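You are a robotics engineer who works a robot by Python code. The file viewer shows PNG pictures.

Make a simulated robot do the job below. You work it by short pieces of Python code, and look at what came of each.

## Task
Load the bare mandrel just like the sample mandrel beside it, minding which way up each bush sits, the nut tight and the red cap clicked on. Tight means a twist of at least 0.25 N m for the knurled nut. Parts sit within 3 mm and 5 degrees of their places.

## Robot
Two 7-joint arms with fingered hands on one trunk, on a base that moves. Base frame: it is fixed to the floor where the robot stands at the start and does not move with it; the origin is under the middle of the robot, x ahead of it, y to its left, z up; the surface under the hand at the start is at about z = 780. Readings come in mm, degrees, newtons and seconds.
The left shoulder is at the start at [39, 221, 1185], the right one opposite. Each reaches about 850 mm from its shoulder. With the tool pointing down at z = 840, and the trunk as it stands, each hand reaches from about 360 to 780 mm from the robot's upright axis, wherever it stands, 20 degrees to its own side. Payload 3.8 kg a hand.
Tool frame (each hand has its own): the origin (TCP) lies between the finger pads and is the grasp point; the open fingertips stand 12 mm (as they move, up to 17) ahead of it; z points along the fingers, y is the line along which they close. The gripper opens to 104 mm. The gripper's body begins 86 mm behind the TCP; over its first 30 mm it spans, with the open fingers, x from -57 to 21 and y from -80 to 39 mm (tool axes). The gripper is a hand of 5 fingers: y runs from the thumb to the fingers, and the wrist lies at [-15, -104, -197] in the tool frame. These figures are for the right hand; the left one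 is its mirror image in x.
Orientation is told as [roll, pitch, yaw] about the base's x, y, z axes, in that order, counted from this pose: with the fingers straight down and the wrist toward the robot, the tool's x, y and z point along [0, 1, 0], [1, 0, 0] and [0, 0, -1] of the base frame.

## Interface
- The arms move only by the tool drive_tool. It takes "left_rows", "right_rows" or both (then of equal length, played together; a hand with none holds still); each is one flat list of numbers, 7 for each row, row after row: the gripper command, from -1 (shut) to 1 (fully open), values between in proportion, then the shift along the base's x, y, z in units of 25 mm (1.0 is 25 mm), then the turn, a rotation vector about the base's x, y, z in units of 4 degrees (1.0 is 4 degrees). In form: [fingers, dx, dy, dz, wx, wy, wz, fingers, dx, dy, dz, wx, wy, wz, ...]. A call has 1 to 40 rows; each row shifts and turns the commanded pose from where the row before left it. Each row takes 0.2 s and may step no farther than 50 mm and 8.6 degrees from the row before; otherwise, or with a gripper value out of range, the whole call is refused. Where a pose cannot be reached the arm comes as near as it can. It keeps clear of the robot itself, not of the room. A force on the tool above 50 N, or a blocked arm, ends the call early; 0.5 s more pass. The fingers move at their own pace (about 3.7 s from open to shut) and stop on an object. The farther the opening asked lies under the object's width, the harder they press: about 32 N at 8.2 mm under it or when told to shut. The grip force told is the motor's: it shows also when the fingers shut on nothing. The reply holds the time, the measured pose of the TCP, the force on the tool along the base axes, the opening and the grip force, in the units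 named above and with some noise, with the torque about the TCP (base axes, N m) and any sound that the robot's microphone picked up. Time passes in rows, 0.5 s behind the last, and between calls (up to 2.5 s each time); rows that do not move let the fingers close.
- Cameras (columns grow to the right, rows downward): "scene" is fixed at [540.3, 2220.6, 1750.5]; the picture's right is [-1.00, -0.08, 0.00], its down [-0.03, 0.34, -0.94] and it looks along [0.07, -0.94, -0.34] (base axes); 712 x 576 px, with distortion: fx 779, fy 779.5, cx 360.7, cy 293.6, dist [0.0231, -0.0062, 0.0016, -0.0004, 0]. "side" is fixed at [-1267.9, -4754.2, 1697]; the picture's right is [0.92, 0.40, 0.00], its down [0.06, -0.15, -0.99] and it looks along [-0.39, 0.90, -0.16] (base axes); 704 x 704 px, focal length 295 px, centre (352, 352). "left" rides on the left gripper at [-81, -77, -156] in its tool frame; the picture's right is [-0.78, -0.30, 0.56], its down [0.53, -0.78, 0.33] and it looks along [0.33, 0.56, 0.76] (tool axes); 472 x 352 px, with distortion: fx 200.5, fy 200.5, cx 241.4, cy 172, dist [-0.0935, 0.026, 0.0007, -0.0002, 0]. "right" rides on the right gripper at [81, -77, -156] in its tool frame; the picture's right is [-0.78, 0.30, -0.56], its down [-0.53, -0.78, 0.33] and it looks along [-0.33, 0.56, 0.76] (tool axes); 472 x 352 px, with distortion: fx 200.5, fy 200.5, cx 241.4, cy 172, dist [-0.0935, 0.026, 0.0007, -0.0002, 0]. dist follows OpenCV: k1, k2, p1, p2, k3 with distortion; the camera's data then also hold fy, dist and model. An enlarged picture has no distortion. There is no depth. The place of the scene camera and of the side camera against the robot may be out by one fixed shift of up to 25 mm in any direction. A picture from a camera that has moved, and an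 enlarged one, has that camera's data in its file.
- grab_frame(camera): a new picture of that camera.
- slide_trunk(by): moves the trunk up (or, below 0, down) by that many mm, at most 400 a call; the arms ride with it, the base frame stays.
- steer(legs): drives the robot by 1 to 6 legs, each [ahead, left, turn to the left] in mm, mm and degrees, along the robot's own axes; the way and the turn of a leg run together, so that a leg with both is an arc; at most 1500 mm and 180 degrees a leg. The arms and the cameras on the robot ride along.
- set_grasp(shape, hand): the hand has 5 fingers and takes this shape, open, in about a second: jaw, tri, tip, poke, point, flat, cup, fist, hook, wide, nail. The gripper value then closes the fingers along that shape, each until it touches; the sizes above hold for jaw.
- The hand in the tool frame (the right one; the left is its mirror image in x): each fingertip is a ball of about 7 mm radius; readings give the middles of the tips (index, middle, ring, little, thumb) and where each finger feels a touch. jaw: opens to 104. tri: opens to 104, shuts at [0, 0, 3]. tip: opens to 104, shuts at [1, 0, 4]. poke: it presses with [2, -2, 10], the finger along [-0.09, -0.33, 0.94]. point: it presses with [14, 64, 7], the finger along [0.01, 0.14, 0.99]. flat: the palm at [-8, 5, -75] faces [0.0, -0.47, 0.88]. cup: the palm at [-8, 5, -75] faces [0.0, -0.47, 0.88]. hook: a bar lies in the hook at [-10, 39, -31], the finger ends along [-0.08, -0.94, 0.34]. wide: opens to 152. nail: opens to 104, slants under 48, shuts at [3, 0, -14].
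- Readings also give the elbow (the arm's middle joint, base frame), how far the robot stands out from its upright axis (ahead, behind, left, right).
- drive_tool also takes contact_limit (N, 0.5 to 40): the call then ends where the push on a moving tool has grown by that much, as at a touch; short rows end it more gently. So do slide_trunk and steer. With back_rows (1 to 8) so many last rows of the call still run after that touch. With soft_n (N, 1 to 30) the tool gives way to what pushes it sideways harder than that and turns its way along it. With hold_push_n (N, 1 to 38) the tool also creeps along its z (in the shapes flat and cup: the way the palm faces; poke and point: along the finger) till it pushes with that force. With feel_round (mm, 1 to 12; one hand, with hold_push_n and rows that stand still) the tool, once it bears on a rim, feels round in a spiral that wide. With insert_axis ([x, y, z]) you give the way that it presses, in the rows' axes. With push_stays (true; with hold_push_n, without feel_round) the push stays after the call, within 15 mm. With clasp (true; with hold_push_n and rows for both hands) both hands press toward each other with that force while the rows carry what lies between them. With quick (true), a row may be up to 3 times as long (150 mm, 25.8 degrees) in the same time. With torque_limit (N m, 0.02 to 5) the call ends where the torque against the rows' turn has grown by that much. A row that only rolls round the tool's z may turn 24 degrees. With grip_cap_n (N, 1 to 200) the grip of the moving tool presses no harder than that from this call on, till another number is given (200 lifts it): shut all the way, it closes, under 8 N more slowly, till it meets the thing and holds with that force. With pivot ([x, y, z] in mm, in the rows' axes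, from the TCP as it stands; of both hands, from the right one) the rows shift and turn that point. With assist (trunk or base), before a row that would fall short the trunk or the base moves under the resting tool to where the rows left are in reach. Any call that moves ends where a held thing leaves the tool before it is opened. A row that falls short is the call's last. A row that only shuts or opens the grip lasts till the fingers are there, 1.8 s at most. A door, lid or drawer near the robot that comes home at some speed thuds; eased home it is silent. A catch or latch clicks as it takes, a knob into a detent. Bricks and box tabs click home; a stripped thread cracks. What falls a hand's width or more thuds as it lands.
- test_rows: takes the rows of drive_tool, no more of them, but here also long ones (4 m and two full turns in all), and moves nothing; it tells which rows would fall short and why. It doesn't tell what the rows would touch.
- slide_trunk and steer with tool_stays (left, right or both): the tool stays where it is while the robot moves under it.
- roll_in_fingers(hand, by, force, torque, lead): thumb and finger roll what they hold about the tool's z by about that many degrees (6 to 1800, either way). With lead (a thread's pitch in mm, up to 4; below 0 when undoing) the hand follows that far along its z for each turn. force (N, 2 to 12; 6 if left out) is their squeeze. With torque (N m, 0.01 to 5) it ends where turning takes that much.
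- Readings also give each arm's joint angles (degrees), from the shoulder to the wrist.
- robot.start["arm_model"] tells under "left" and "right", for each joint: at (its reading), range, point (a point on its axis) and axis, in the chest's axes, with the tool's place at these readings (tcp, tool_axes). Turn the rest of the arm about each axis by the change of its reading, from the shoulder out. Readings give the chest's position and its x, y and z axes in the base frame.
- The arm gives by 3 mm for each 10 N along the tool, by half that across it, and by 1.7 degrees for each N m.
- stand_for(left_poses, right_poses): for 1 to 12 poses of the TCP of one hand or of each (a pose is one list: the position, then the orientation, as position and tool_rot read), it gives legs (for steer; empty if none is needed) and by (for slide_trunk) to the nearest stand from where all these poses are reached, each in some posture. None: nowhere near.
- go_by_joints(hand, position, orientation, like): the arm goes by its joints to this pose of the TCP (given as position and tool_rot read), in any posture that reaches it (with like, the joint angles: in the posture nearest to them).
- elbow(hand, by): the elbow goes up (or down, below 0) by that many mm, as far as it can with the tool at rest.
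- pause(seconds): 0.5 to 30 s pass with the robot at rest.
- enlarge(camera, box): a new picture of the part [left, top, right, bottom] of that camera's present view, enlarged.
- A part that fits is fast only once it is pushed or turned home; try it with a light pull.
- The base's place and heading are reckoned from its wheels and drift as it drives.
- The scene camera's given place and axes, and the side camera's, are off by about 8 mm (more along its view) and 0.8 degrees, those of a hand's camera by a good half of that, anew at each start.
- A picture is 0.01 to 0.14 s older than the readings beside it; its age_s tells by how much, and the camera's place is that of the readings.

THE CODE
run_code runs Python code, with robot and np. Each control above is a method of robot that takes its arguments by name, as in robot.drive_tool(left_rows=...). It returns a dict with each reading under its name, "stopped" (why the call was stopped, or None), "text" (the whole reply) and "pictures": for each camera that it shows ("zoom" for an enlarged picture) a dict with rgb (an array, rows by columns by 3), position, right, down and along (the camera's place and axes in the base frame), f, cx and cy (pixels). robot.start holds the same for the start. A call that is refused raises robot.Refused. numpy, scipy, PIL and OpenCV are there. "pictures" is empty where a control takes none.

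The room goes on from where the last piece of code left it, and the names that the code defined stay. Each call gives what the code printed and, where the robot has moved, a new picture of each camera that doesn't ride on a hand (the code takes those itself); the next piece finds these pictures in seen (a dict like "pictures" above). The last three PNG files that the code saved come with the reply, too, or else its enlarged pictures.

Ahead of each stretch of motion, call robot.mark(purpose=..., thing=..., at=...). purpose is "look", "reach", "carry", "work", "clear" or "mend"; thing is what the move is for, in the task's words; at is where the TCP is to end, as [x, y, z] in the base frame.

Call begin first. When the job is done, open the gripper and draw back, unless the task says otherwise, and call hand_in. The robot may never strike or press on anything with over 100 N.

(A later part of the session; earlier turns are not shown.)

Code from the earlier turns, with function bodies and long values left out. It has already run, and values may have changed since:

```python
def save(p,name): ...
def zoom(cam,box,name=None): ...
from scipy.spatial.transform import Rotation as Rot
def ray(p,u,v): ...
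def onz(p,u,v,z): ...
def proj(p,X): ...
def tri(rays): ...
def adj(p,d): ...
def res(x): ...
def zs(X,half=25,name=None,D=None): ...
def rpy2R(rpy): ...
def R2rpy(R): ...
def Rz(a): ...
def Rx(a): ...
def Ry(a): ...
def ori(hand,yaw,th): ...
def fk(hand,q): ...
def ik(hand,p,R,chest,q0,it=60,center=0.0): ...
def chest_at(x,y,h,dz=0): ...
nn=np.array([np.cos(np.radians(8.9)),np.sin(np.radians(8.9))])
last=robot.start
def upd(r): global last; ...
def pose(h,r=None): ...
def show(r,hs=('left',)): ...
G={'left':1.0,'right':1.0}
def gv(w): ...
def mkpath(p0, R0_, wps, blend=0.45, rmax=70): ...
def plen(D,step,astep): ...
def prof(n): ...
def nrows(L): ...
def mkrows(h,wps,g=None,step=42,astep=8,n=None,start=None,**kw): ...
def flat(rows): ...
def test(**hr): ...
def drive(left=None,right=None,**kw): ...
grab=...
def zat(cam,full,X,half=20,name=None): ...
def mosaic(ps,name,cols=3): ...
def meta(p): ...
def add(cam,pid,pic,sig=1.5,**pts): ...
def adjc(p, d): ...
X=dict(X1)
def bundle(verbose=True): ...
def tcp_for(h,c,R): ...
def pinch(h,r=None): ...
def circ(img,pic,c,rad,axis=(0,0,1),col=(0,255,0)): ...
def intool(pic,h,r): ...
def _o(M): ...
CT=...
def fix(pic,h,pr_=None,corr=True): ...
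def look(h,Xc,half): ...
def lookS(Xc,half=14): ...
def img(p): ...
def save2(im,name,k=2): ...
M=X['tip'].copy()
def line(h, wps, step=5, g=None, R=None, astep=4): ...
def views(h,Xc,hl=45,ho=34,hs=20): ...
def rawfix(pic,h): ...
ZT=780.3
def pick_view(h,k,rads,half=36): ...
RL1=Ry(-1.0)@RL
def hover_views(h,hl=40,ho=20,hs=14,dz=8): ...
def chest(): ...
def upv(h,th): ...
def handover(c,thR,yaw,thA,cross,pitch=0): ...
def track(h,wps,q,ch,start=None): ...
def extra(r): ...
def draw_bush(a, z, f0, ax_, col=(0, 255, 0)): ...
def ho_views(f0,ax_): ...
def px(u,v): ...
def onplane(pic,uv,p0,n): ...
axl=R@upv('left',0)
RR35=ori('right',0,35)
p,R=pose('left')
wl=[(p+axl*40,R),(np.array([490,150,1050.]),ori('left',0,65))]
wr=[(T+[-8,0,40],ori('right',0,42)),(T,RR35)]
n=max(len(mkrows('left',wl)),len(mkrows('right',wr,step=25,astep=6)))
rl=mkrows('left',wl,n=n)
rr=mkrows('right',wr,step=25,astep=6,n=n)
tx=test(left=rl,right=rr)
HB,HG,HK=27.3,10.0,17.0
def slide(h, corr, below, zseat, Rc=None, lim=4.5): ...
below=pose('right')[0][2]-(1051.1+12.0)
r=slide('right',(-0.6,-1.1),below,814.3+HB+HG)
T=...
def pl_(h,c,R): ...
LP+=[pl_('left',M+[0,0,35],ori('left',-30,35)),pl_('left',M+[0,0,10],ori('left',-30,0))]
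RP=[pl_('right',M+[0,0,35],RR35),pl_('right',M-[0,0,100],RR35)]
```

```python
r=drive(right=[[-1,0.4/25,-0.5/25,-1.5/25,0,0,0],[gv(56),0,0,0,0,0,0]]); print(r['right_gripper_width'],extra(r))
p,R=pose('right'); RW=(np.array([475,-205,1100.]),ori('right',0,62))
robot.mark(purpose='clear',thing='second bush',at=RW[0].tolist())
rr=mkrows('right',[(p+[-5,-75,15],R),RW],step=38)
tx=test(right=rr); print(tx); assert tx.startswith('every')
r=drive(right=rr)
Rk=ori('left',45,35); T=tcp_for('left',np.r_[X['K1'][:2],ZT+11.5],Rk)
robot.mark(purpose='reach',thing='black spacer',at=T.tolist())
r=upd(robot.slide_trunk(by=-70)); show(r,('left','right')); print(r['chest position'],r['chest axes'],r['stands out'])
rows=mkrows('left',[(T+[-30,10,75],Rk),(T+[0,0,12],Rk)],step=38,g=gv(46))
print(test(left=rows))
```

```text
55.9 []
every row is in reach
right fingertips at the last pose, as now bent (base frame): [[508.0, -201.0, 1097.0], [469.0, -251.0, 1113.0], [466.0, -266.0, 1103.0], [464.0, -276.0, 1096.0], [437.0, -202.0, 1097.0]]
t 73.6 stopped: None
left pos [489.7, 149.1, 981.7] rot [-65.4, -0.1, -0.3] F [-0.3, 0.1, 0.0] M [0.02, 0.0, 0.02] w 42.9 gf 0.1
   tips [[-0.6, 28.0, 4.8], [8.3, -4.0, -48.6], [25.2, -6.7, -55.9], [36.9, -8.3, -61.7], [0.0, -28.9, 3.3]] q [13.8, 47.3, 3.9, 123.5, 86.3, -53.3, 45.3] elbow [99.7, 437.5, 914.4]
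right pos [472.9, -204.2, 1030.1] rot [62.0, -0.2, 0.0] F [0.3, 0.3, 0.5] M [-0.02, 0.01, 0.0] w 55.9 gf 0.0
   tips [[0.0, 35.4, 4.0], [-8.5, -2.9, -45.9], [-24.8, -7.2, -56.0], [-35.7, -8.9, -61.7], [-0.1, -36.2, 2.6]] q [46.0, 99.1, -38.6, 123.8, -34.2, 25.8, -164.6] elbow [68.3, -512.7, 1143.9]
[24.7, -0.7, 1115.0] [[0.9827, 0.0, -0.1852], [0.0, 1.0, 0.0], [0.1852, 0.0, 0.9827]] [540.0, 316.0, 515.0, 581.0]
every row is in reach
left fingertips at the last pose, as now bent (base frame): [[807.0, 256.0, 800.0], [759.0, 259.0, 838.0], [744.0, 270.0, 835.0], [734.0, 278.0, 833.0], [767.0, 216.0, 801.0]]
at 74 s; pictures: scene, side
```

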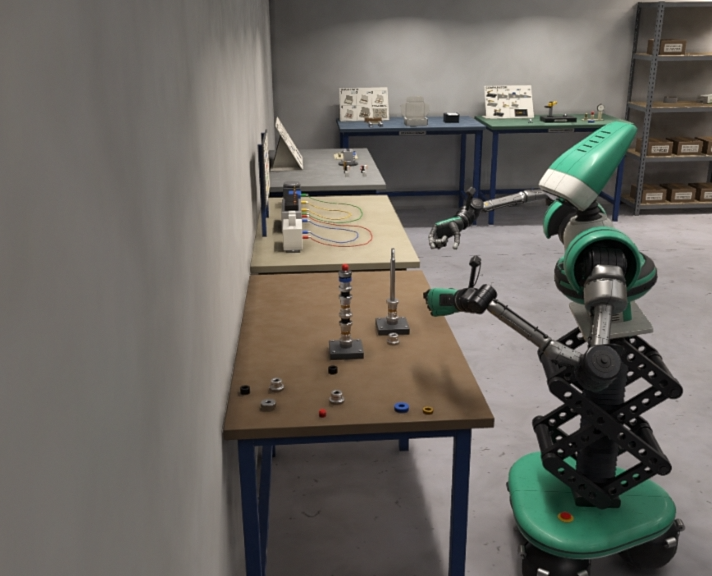

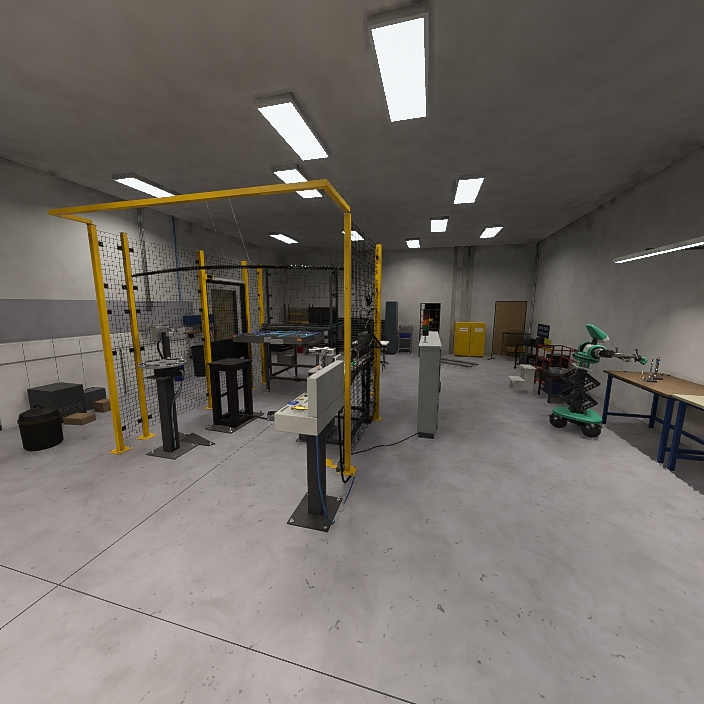

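```python
def spheres(h,w=50):
    s=-1 if h=='left' else 1
    L_=[(0,w/2+7,3,10),(0,-w/2-7,3,10),(3,w/2+15,-20,10),(0,-w/2-15,-20,11),(8,w/2+18,-42,11),(13,38,-82,12),(5,-50,-55,16),(5,-35,-85,20),(-11,35,-28,10),(-29,30,-34,10),(-47,22,-45,10),(-40,15,-85,20),(-15,0,-100,35),(-15,-45,-135,45),(-15,-75,-165,42),(-15,-104,-197,58),(81,-77,-156,24),(55,-77,-160,15),(0,0,8,22)]
    a=np.array(L_,float); a[:,0]*=s; return a
def clearance(h,rows,w=50,start=None):
    p,R=start or pose(h); S_=spheres(h,w); out={'sample':1e9,'mandrel':1e9,'wall':1e9,'bench':1e9}
    for row in np.array(rows):
        for k in range(3):
            p=p+row[1:4]*25/3; R=Rot.from_rotvec(np.radians(row[4:]*4/3)).as_matrix()@R
            C=S_[:,:3]@R.T+p
            for n_,c,rad in(('sample',X['stop'],20),('mandrel',M,8)):
                dr=np.linalg.norm(C[:,:2]-c[:2],axis=1)-rad; dz=C[:,2]-c[2]
                d=np.where(dz>0,np.hypot(np.maximum(dr,0),dz),dr)-S_[:,3]; out[n_]=min(out[n_],d.min())
            out['wall']=min(out['wall'],(1100-C[:,:2]@nn-S_[:,3]).min()); out['bench']=min(out['bench'],(C[:-1,2]-S_[:-1,3]-ZT).min())
    return {k:round(float(v)) for k,v in out.items()}
Rk=ori('left',35,35); T=tcp_for('left',np.r_[X['K1'][:2],ZT+11.5],Rk)
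rows=mkrows('left',[(T+[-40,15,75],Rk),(T+[0,0,12],Rk)],step=38,g=gv(46))
c=clearance('left',rows); tx=test(left=np.vstack([rows,[[G['left'],0,0,-0.7,0,0,0]]])); print(c,tx); assert tx.startswith('every') and c['sample']>30
r=drive(left=rows); show(r); print(T)
z=pick_view('left','K1',(9,13))
save(lookS(np.r_[M[:2],850],20),'b.png')
```

```text
{'sample': 84, 'mandrel': 245, 'wall': 244, 'bench': 13} every row is in reach
left fingertips at the last pose, as now bent (base frame): [[810.0, 252.0, 783.0], [763.0, 264.0, 821.0], [750.0, 277.0, 818.0], [742.0, 287.0, 816.0], [763.0, 220.0, 784.0]]
t 77.2 stopped: None
left pos [786.6, 239.8, 803.5] rot [-35.0, -0.2, 35.1] F [0.2, -0.1, 0.2] M [-0.02, 0.02, -0.02] w 46.0 gf 0.0
   tips [[0.5, 30.0, 3.7], [8.3, -4.0, -48.6], [25.2, -6.7, -55.9], [36.9, -8.3, -61.7], [0.0, -30.8, 3.3]] q [63.9, 20.3, -31.2, 48.3, 30.4, -44.4, 57.1] elbow [300.6, 310.4, 962.4]
   left joints allow a turn about the tool's z of : [20.0, -40.0]
[786.66 237.75 794.23]
pred px*2 [472.05 344.61]
at 77 s; pictures: scene, side, a.png, b.png
```

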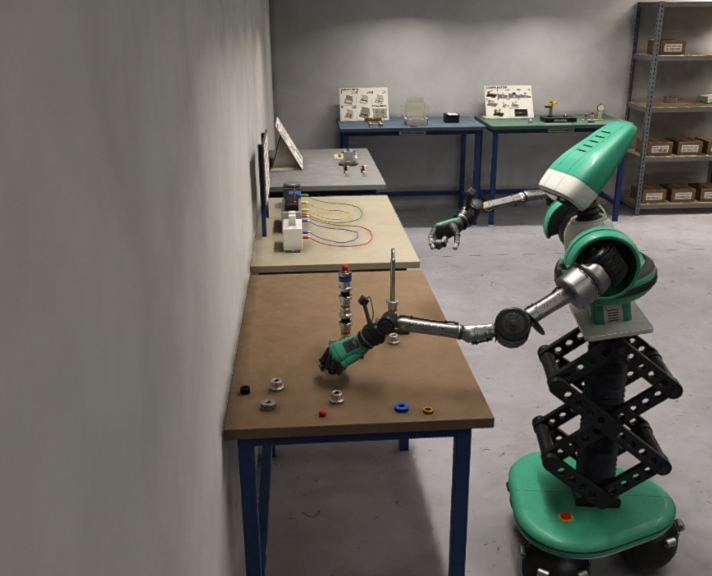

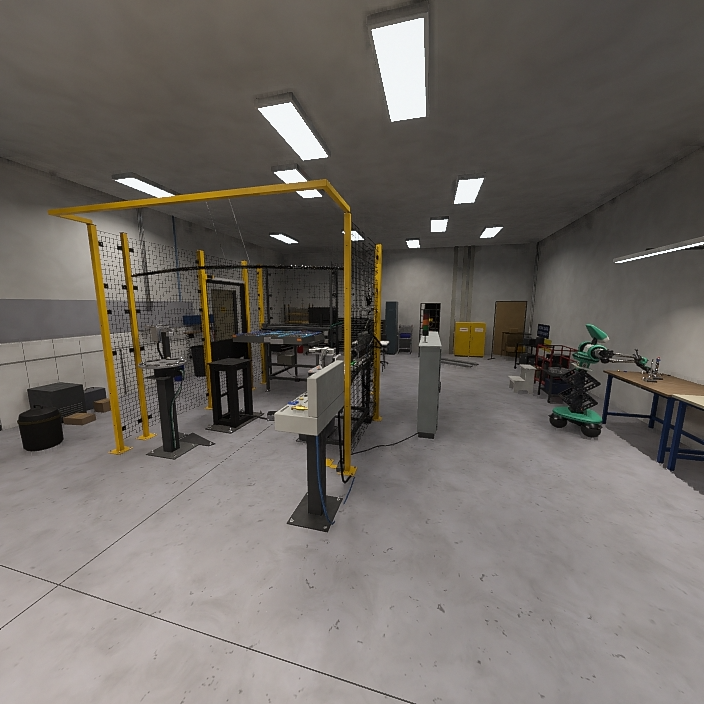

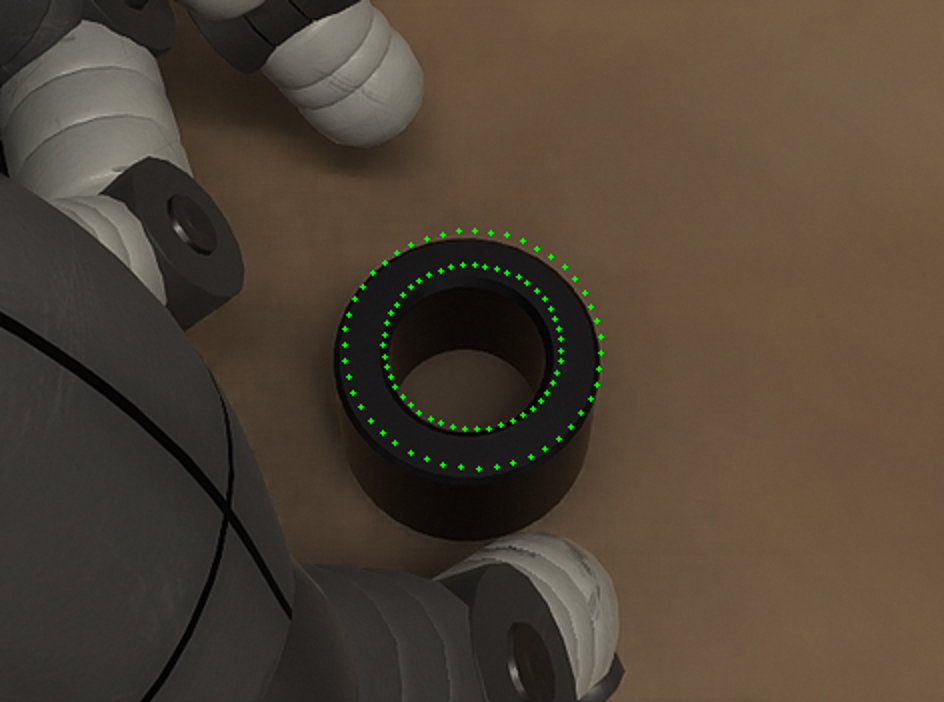

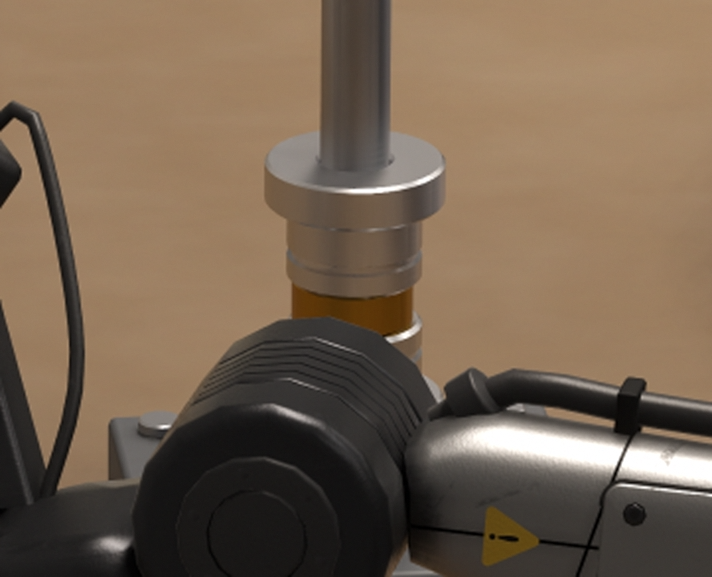

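```python
def grasp(h,z,uv,k,zp,w,cap):
    c=onz(z,*px(*uv),X[k][2]); p,R=pose(h); c=c-R[:,1]*0.7
    T=tcp_for(h,np.r_[c[:2],zp],R); print('seen',c,'corr',T-p)
    rows=np.vstack([line(h,[T+[0,0,4],T],step=6,g=gv(w)),[[-1,0,0,0,0,0,0]]])
    r=drive(**{h:rows},grip_cap_n=cap); show(r,(h,)); 
    t=r.get(h+'_touch'); assert t and t[0] and t[4]
    return pose(h)[0][2]-ZT
def held_c(h):
    t=last[h+'_touch']; return 0.5*(np.array(t[0])+np.array(t[4]))/2+0.5*np.array([-1.0 if h=='left' else 0.2,-0.2,3.5])
MX={'left':np.array([633.0,-96.2]),'right':np.array([632.5,-99.5])}
def carry(h,vias,R,below,thing,zseat,step=36,other=None):
    T=np.r_[MX[h]-(R@held_c(h))[:2],M[2]+12+below]
    robot.mark(purpose='carry',thing=thing,at=[T[0],T[1],zseat+below])
    rows=mkrows(h,vias(T)+[(T,R)],step=step)
    c=clearance(h,rows,30); tx=test(**{h:rows}); print(c,tx.split('\n')[0]); assert tx.startswith('every') and c['sample']>25
    r=drive(**{h:rows}); show(r,(h,)); print('aim',T)
below=grasp('left',z,(467,356),'K1',ZT+12,38,12); print(below)
p,R=pose('left'); ZS=814.3+2*HB+HG
carry('left',lambda T:[(p+[-25,5,110],R),(np.array([660,110,1090.]),ori('left',10,35)),(T+[0,25,22],RL1)],RL1,below,'black spacer',ZS)
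V=hover_views('left',dz=12)
```

```text
seen [786.6  235.34 797.24] corr [-1.87 -2.34 -8.77]
t 79.5 stopped: None
left pos [785.5, 236.6, 795.8] rot [-34.9, 0.0, 35.2] F [-0.7, -0.5, 0.0] M [-0.02, 0.03, 0.01] w 18.6 gf 12.1
   tips [[-0.6, 17.0, 3.9], [8.2, -4.6, -52.8], [24.7, -6.8, -61.6], [35.8, -7.6, -66.1], [-0.7, -18.7, 2.4]] q [62.9, 20.1, -31.3, 48.6, 29.7, -43.8, 57.8] elbow [297.5, 308.6, 956.5]
   left_touch : [[-1.3, 13.6, 3.9], None, None, None, [-0.1, -13.1, 3.1]]
   left joints allow a turn about the tool's z of : [20.0, -40.0]
15.5
{'sample': 45, 'mandrel': -1, 'wall': 255, 'bench': 7} every row is in reach
t 83.5 stopped: None
left pos [631.2, -95.0, 1076.4] rot [-34.9, -0.9, -0.1] F [0.5, 0.2, -1.2] M [0.01, 0.01, 0.03] w 18.6 gf 11.8
   tips [[-0.2, 16.8, 3.9], [8.0, -2.9, -59.4], [24.7, -3.9, -66.0], [36.2, -5.0, -70.1], [-0.7, -18.7, 2.4]] q [83.4, 7.3, -43.7, 80.0, 45.4, -79.0, 63.1] elbow [348.8, 238.4, 1045.0]
   left_touch : [[-0.3, 12.7, 3.8], None, None, None, [0.8, -13.4, 3.5]]
   left joints allow a turn about the tool's z of : [100.0, -70.0]
aim [ 632.93  -93.5  1078.64]
px per mm for +x,+y: [-2.57 -7.49] [-8.18  2.38] +z [-0.06 -3.74]
px per mm for +x,+y: [ 4.24 -6.2 ] [-7.85  2.13] +z [-5.72 -8.75]
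px per mm for +x,+y: [-5.04 -0.09] [-0.22  1.43] +z [ 0.04 -4.85]
at 84 s; pictures: scene, side, a.png, b.png, c.png
```

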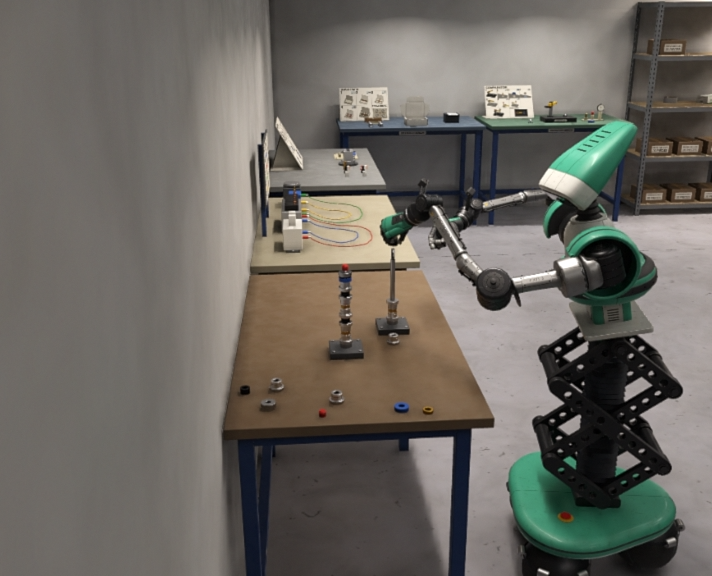

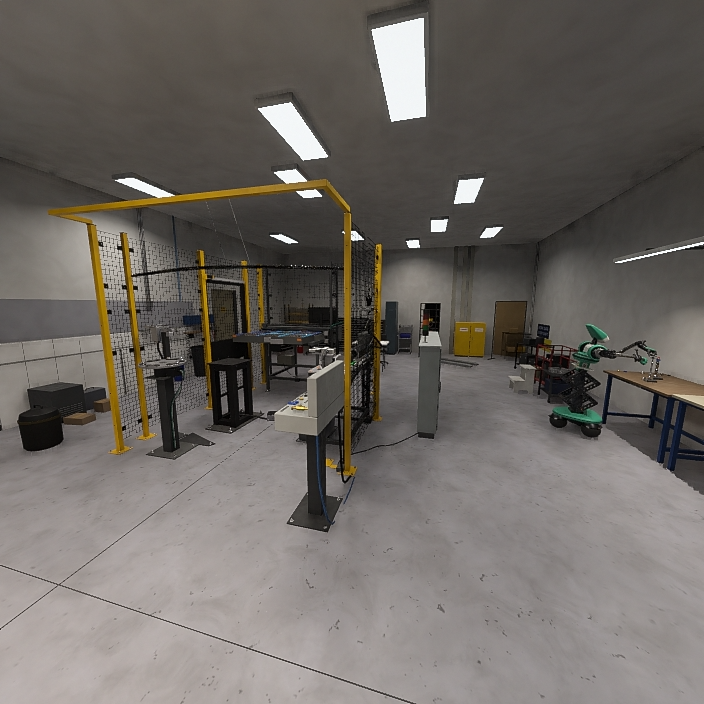

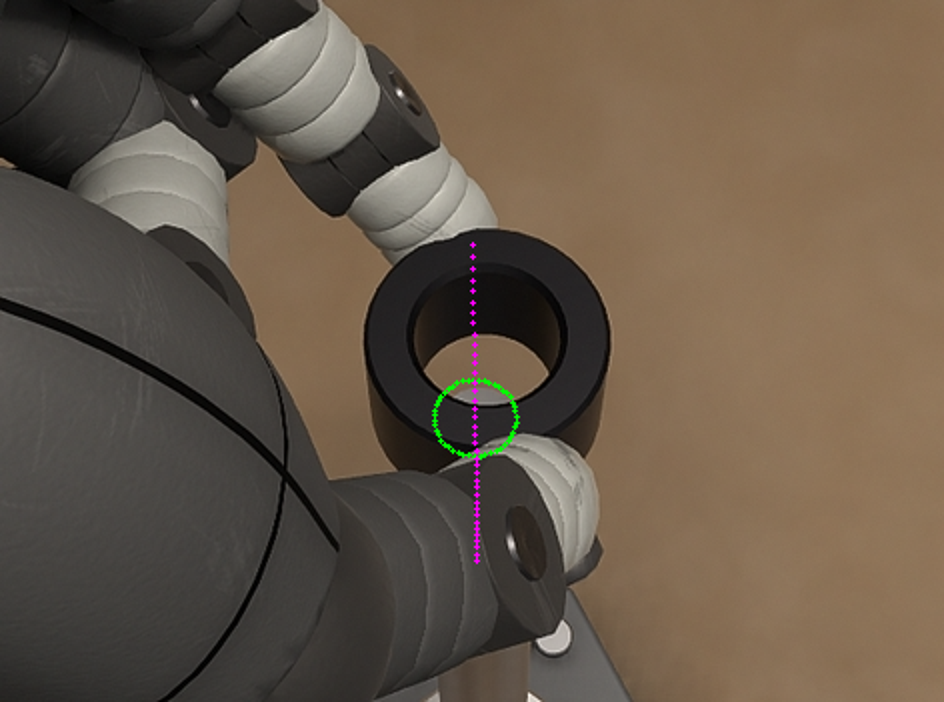

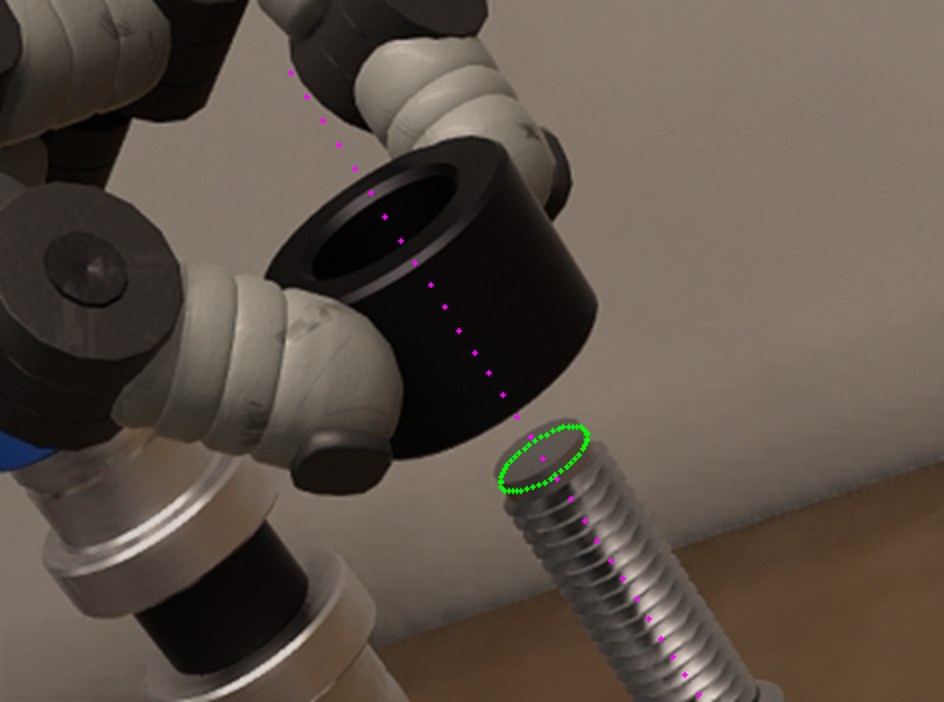

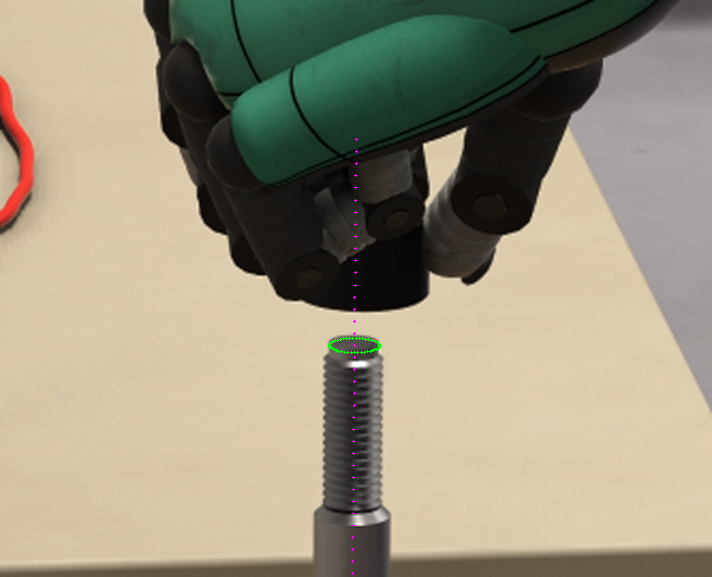

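```python
r=slide('left',(1.3,1.0),below,ZS-1)
V=views('left',pinch('left'))
```

```text
t 86.1 stopped: None
left pos [632.3, -93.0, 1023.7] rot [-35.0, -1.0, -0.1] F [1.3, -1.6, 0.8] M [-0.03, -0.01, 0.02] w 18.7 gf 12.2
   tips [[-0.2, 16.8, 3.9], [8.0, -2.9, -59.4], [24.7, -3.9, -66.0], [36.2, -5.0, -70.1], [-0.7, -18.7, 2.4]] q [76.8, 9.3, -45.2, 83.1, 42.7, -74.8, 63.2] elbow [337.2, 250.9, 1010.9]
   left_touch : [[-0.3, 12.3, 4.1], None, None, None, [0.8, -13.0, 3.1]]
   left joints allow a turn about the tool's z of : [100.0, -80.0]
t 88.9 stopped: None
left pos [634.1, -94.9, 896.5] rot [-35.0, -1.0, -0.1] F [-0.2, 0.0, -0.1] M [0.02, -0.02, 0.02] w 18.8 gf 11.9
   tips [[-0.2, 16.8, 3.9], [8.0, -2.9, -59.4], [24.7, -3.9, -66.0], [36.2, -5.0, -70.1], [-0.7, -18.7, 2.4]] q [64.3, 11.8, -50.1, 82.7, 36.4, -61.6, 62.5] elbow [307.5, 258.5, 951.8]
   left_touch : [[-0.3, 11.8, 3.7], None, None, None, [0.4, -14.3, 3.5]]
   left joints allow a turn about the tool's z of : [90.0, -80.0]
at 89 s; pictures: scene, side, v.png
```

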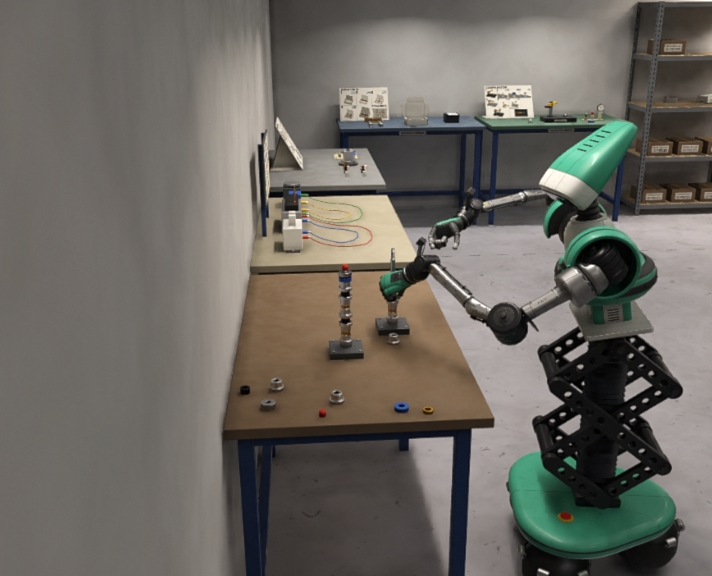

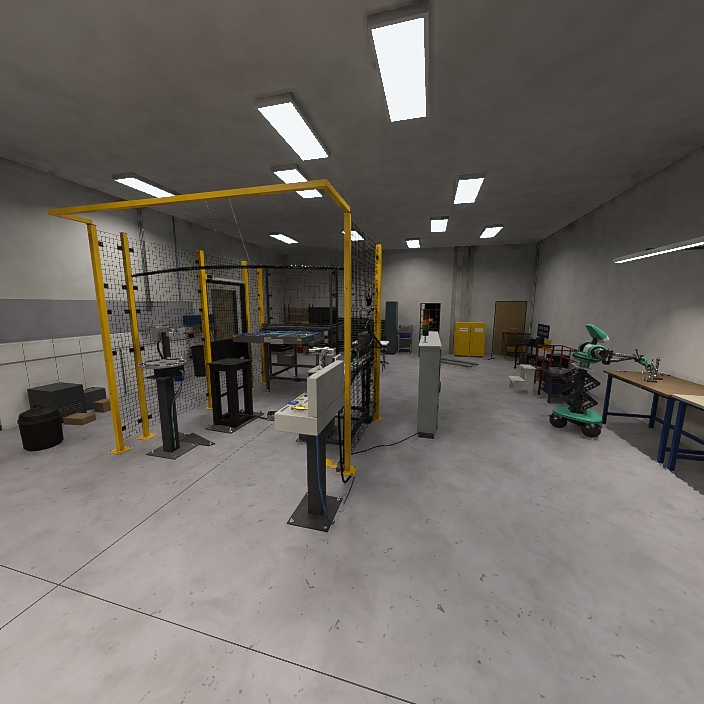

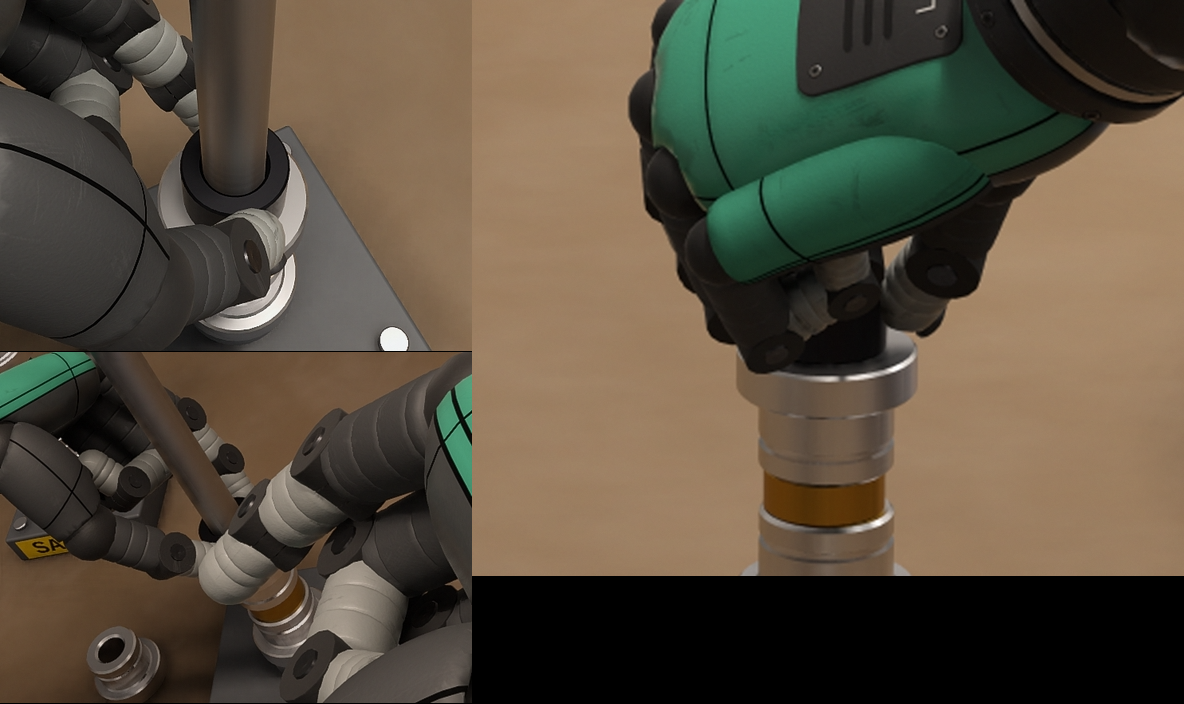

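```python
def release(h,dz,w):
    r=drive(**{h:[[-1,0,0,-dz/25,0,0,0],[gv(w),0,0,0,0,0,0]]}); print('open',r[h+'_gripper_width'],extra(r))
def reach(h,k,R,zp,vias,w,thing,hover=12,step=36):
    T=tcp_for(h,np.r_[X[k][:2],zp],R)
    robot.mark(purpose='reach',thing=thing,at=T.tolist())
    rows=mkrows(h,vias(T)+[(T+[0,0,hover],R)],step=step,g=gv(w))
    c=clearance(h,rows,w); tx=test(**{h:np.vstack([rows,[[G[h],0,0,-(hover+3)/25,0,0,0]]])}); print(c,tx.split('\n')[0]); assert tx.startswith('every') and c['sample']>25
    r=drive(**{h:rows}); show(r,(h,)); print('aim',T)
release('left',2,46)
p,R=pose('left'); Rk=ori('left',5,35)
reach('left','B1',Rk,ZT+20.5,lambda T:[(p+[0,70,0],R),(T+[0,0,55],Rk)],48,'third bush',step=26)
z=pick_view('left','B1',(9,14))
```

```text
open 43.8 []
{'sample': 79, 'mandrel': -29, 'wall': 424, 'bench': 22} every row is in reach
t 93.0 stopped: None
left pos [624.6, 18.5, 817.0] rot [-35.0, 0.2, 4.8] F [-0.7, 0.6, -0.4] M [0.0, 0.01, 0.0] w 45.7 gf 0.1
   tips [[-0.1, 30.9, 4.1], [8.1, -3.8, -47.5], [25.1, -7.0, -55.8], [37.0, -8.0, -62.0], [-0.1, -32.0, 3.6]] q [51.5, 26.9, -46.0, 90.9, 38.2, -54.3, 60.3] elbow [255.2, 337.4, 918.0]
   left joints allow a turn about the tool's z of : [110.0, -110.0]
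aim [625.89  18.03 803.23]
pred px*2 [472.99 350.  ]
at 93 s; pictures: scene, side, a.png
```

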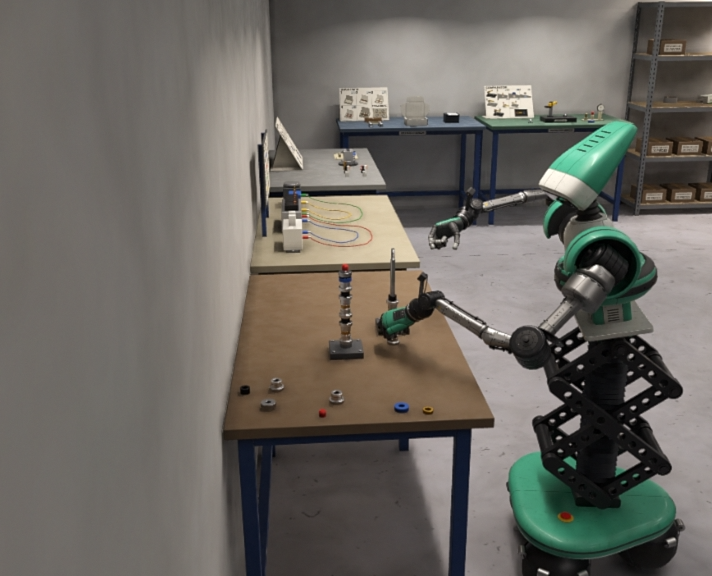

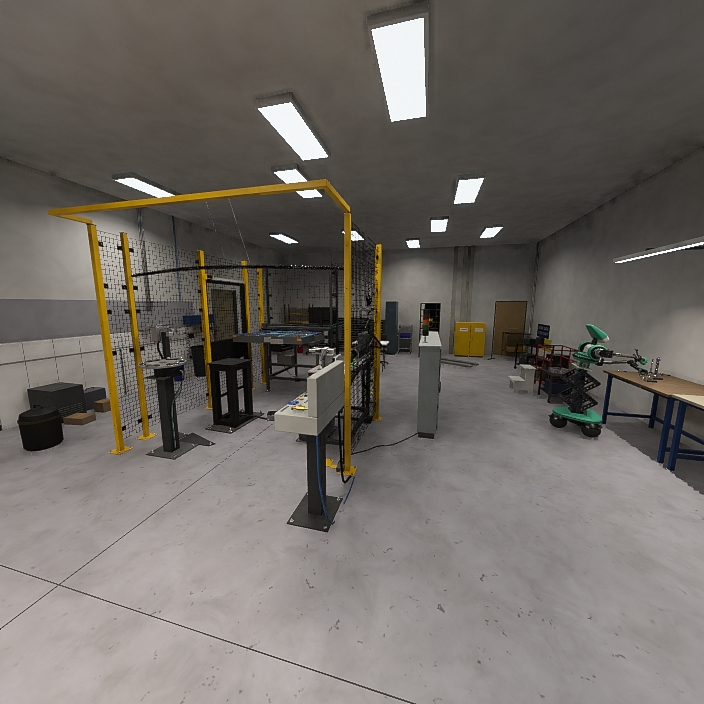

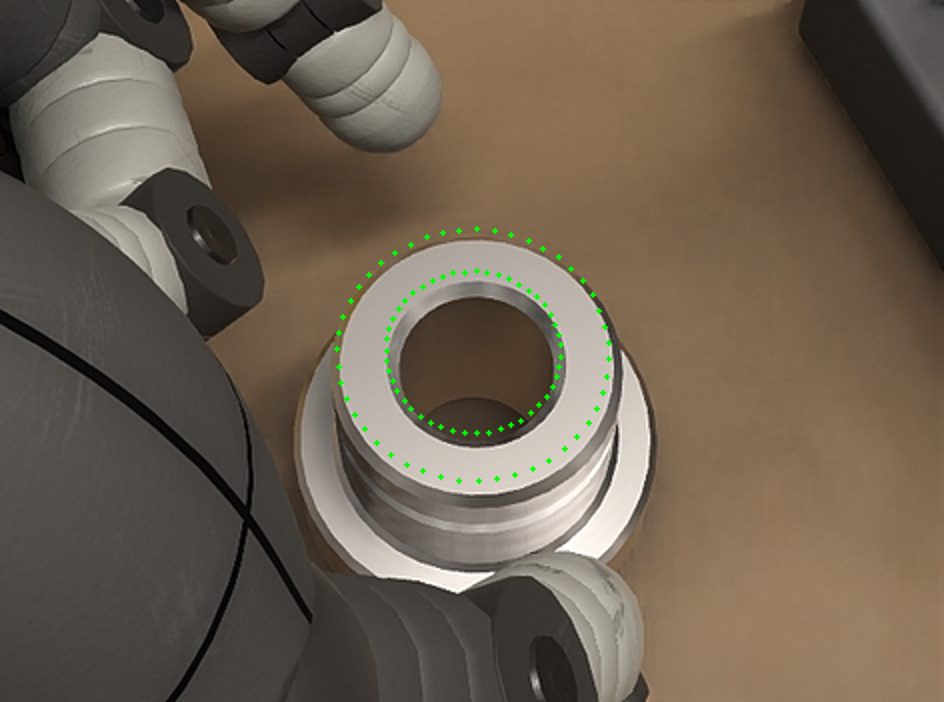

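```python
below=grasp('left',z,(476,362),'B1',ZT+20.5,42,15); print(below)
p,R=pose('left'); ZS=814.3+2*HB+HG+HK; MX['left']=np.array([633.3,-96.7])
carry('left',lambda T:[(p+[0,-5,120],R),(T+[0,60,25],RL1)],RL1,below,'third bush, flange down',ZS)
V=hover_views('left',hl=45,ho=24,dz=15)
```

```text
seen [624.37  15.21 807.49] corr [ -0.76  -0.53 -13.77]
t 95.3 stopped: None
left pos [625.4, 19.9, 802.1] rot [-35.0, 0.2, 4.8] F [-0.5, 0.2, 0.2] M [-0.01, -0.02, -0.04] w 23.0 gf 14.7
   tips [[-1.5, 16.5, 3.6], [7.7, -5.0, -52.9], [24.9, -7.3, -60.9], [36.7, -7.3, -66.8], [-0.4, -22.0, 2.9]] q [50.9, 27.2, -47.2, 89.8, 37.9, -52.1, 60.5] elbow [251.0, 334.1, 916.0]
   left_touch : [[-1.0, 12.6, 4.3], None, None, None, [0.3, -17.0, 2.0]]
   left joints allow a turn about the tool's z of : [30.0, -110.0]
21.800000000000068
{'sample': 79, 'mandrel': 5, 'wall': 425, 'bench': 13} every row is in reach
t 98.4 stopped: None
left pos [632.9, -97.2, 1084.3] rot [-34.9, -1.3, 0.4] F [-0.5, 0.8, -0.4] M [0.0, 0.02, 0.01] w 22.5 gf 14.8
   tips [[-1.5, 16.5, 3.6], [7.9, -3.1, -59.1], [24.7, -3.4, -65.5], [36.9, -6.0, -69.4], [-1.0, -21.5, 3.2]] q [85.4, 7.6, -45.2, 79.1, 46.5, -78.4, 64.3] elbow [350.8, 240.3, 1051.2]
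   left_touch : [[-1.3, 12.2, 4.4], None, None, None, [-0.8, -17.7, 3.0]]
   left joints allow a turn about the tool's z of : [100.0, -70.0]
aim [ 634.46  -94.24 1084.94]
px per mm for +x,+y: [-2.15 -6.63] [-7.17  2.04] +z [-0.11 -3.19]
px per mm for +x,+y: [ 3.56 -5.15] [-6.56  1.82] +z [-4.81 -7.37]
px per mm for +x,+y: [-5.04 -0.09] [-0.22  1.42] +z [ 0.04 -4.85]
at 98 s; pictures: scene, side, a.png, b.png, c.png
```

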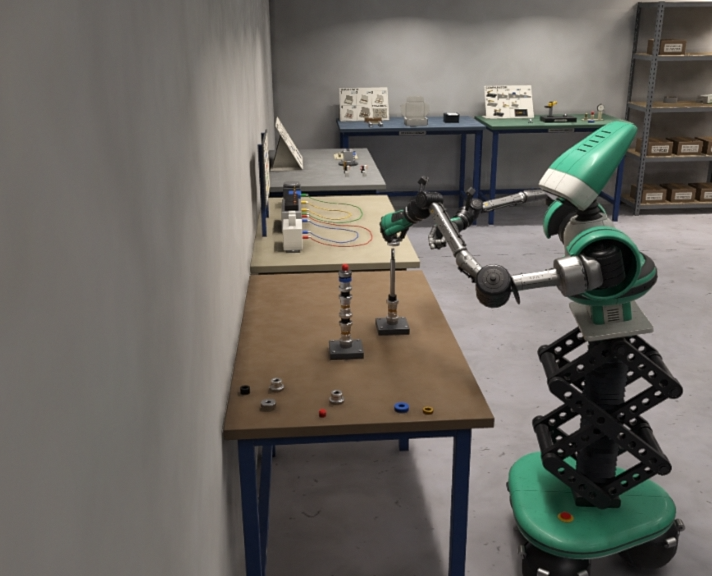

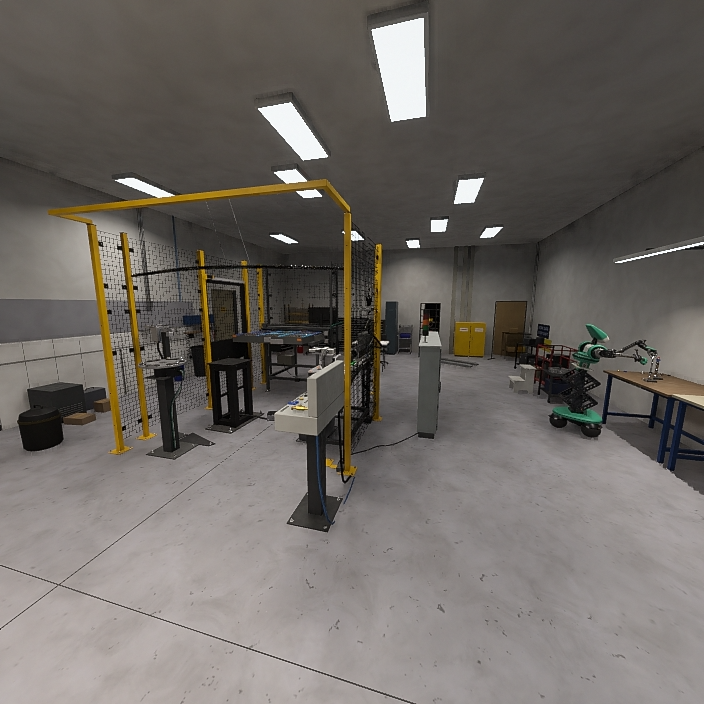

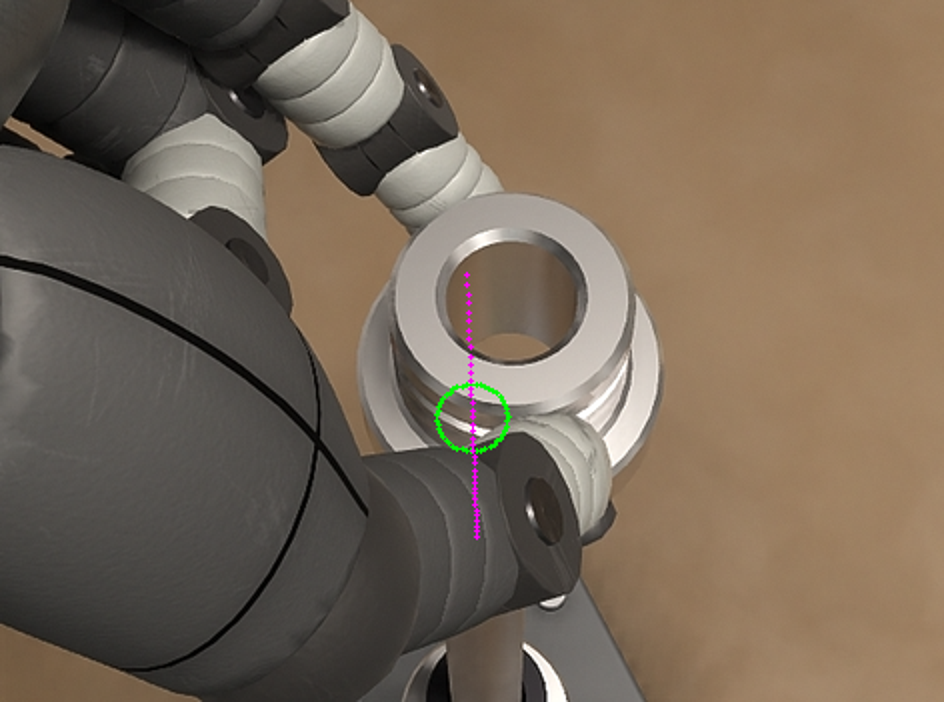

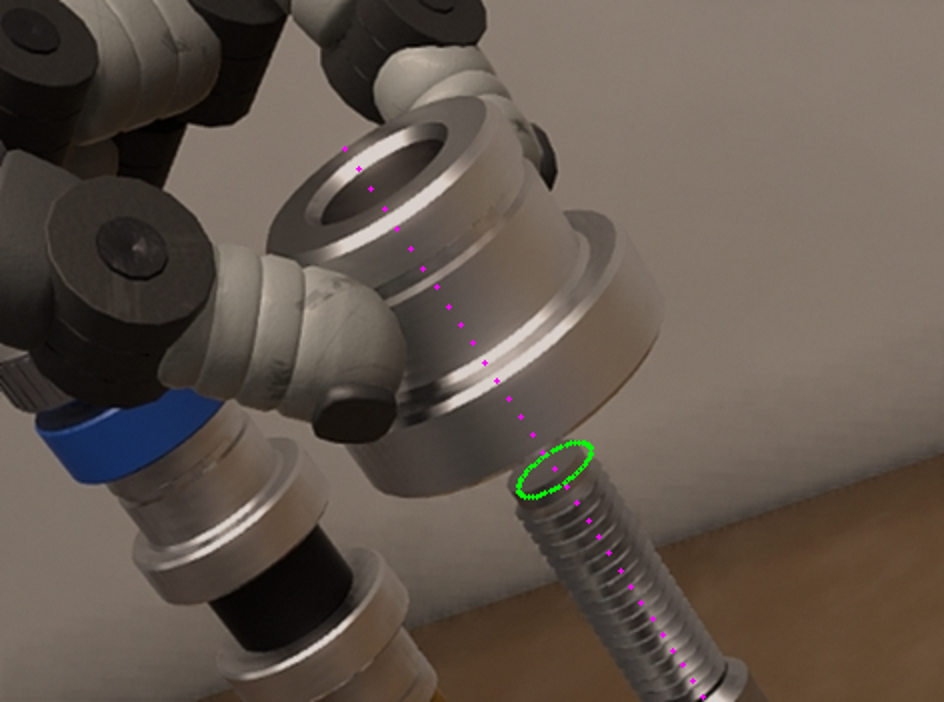

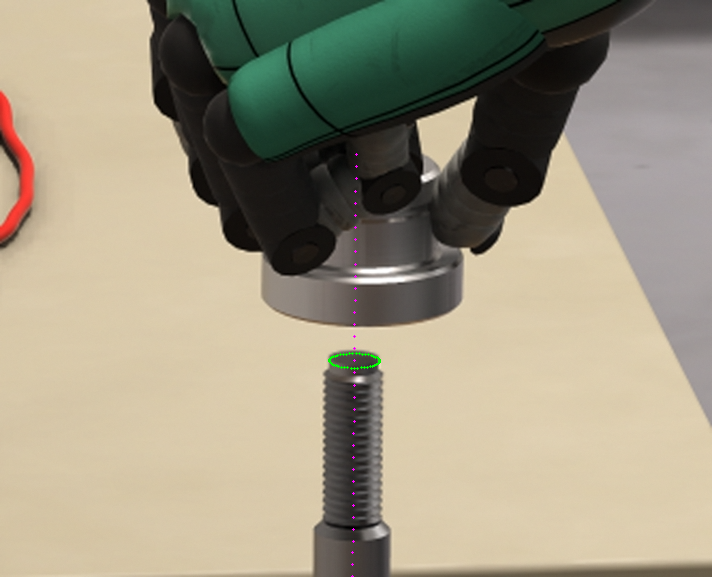

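```python
print(meta(grab('left'))['position'], pose('left')[0]+pose('left')[1]@CT['left'][0])
V=hover_views('left',hl=60,ho=24,dz=15)
```

```text
[ 550.8  -74.5 1257.2] [ 551.6   -75.22 1257.1 ]
px per mm for +x,+y: [-1.6  -4.92] [-5.33  1.52] +z [-0.09 -2.37]
px per mm for +x,+y: [ 3.56 -5.15] [-6.56  1.82] +z [-4.81 -7.37]
px per mm for +x,+y: [-5.04 -0.09] [-0.22  1.42] +z [ 0.04 -4.85]
at 98 s; pictures: a.png, b.png, c.png
```

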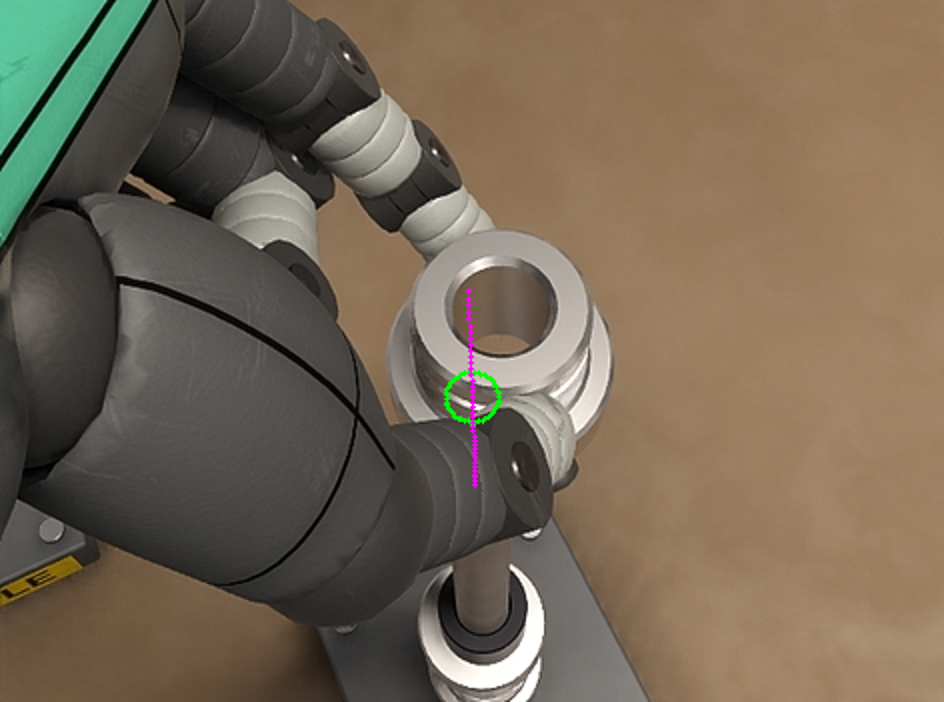

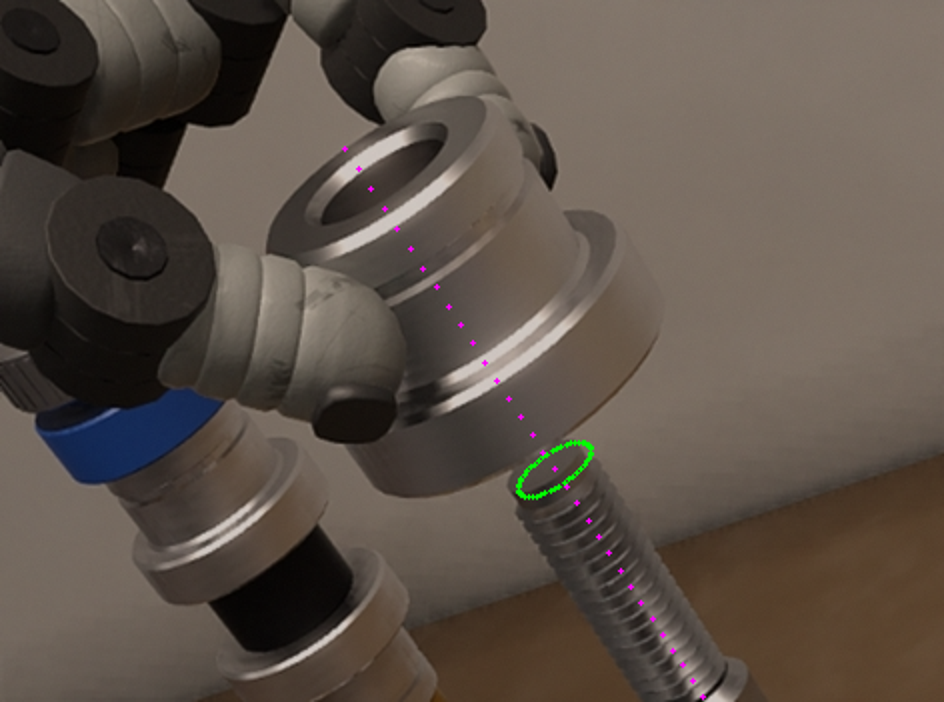

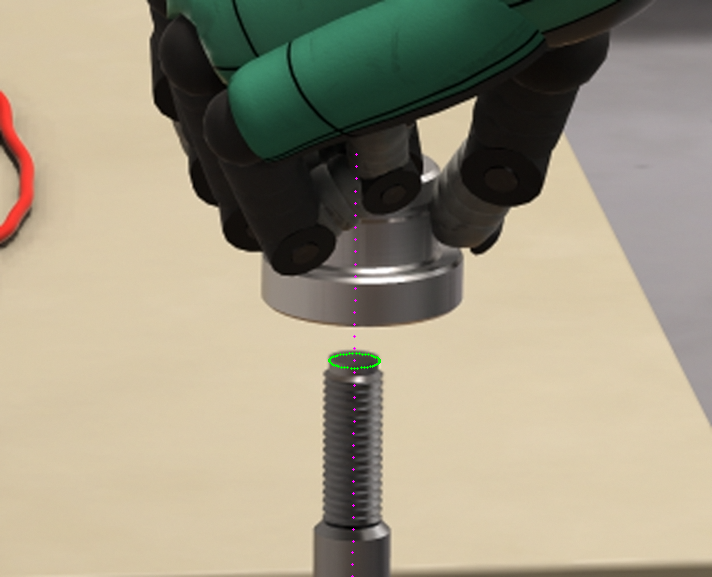

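```python
r=slide('left',(1.3,3.0),below,ZS-2)
V=views('left',pinch('left'))
```

```text
t 101.2 stopped: None
left pos [634.6, -92.7, 1032.4] rot [-34.9, -1.3, 0.4] F [-1.0, 0.5, -0.8] M [0.02, 0.0, -0.02] w 22.5 gf 14.9
   tips [[-1.5, 16.5, 3.6], [7.9, -3.1, -59.1], [24.7, -3.4, -65.5], [36.9, -6.0, -69.4], [-1.0, -21.5, 3.2]] q [79.0, 9.7, -46.7, 82.2, 43.9, -74.4, 64.3] elbow [343.3, 248.5, 1019.6]
   left_touch : [[-1.4, 12.7, 3.8], None, None, None, [-0.7, -16.9, 3.5]]
   left joints allow a turn about the tool's z of : [100.0, -80.0]
t 103.7 stopped: None
left pos [635.5, -92.7, 918.9] rot [-35.0, -1.4, 0.3] F [-0.6, 0.7, 3.7] M [-0.02, 0.03, -0.01] w 22.2 gf 15.1
   tips [[-1.5, 16.5, 3.6], [7.9, -3.1, -59.1], [24.7, -3.4, -65.5], [36.9, -6.0, -69.4], [-1.0, -21.5, 3.2]] q [67.5, 12.7, -51.2, 83.6, 38.1, -63.1, 64.5] elbow [312.6, 262.5, 965.7]
   left_touch : [[-1.7, 13.7, 4.6], None, None, None, [-1.5, -17.6, 3.3]]
   left joints allow a turn about the tool's z of : [100.0, -80.0]
at 104 s; pictures: scene, side, v.png
```

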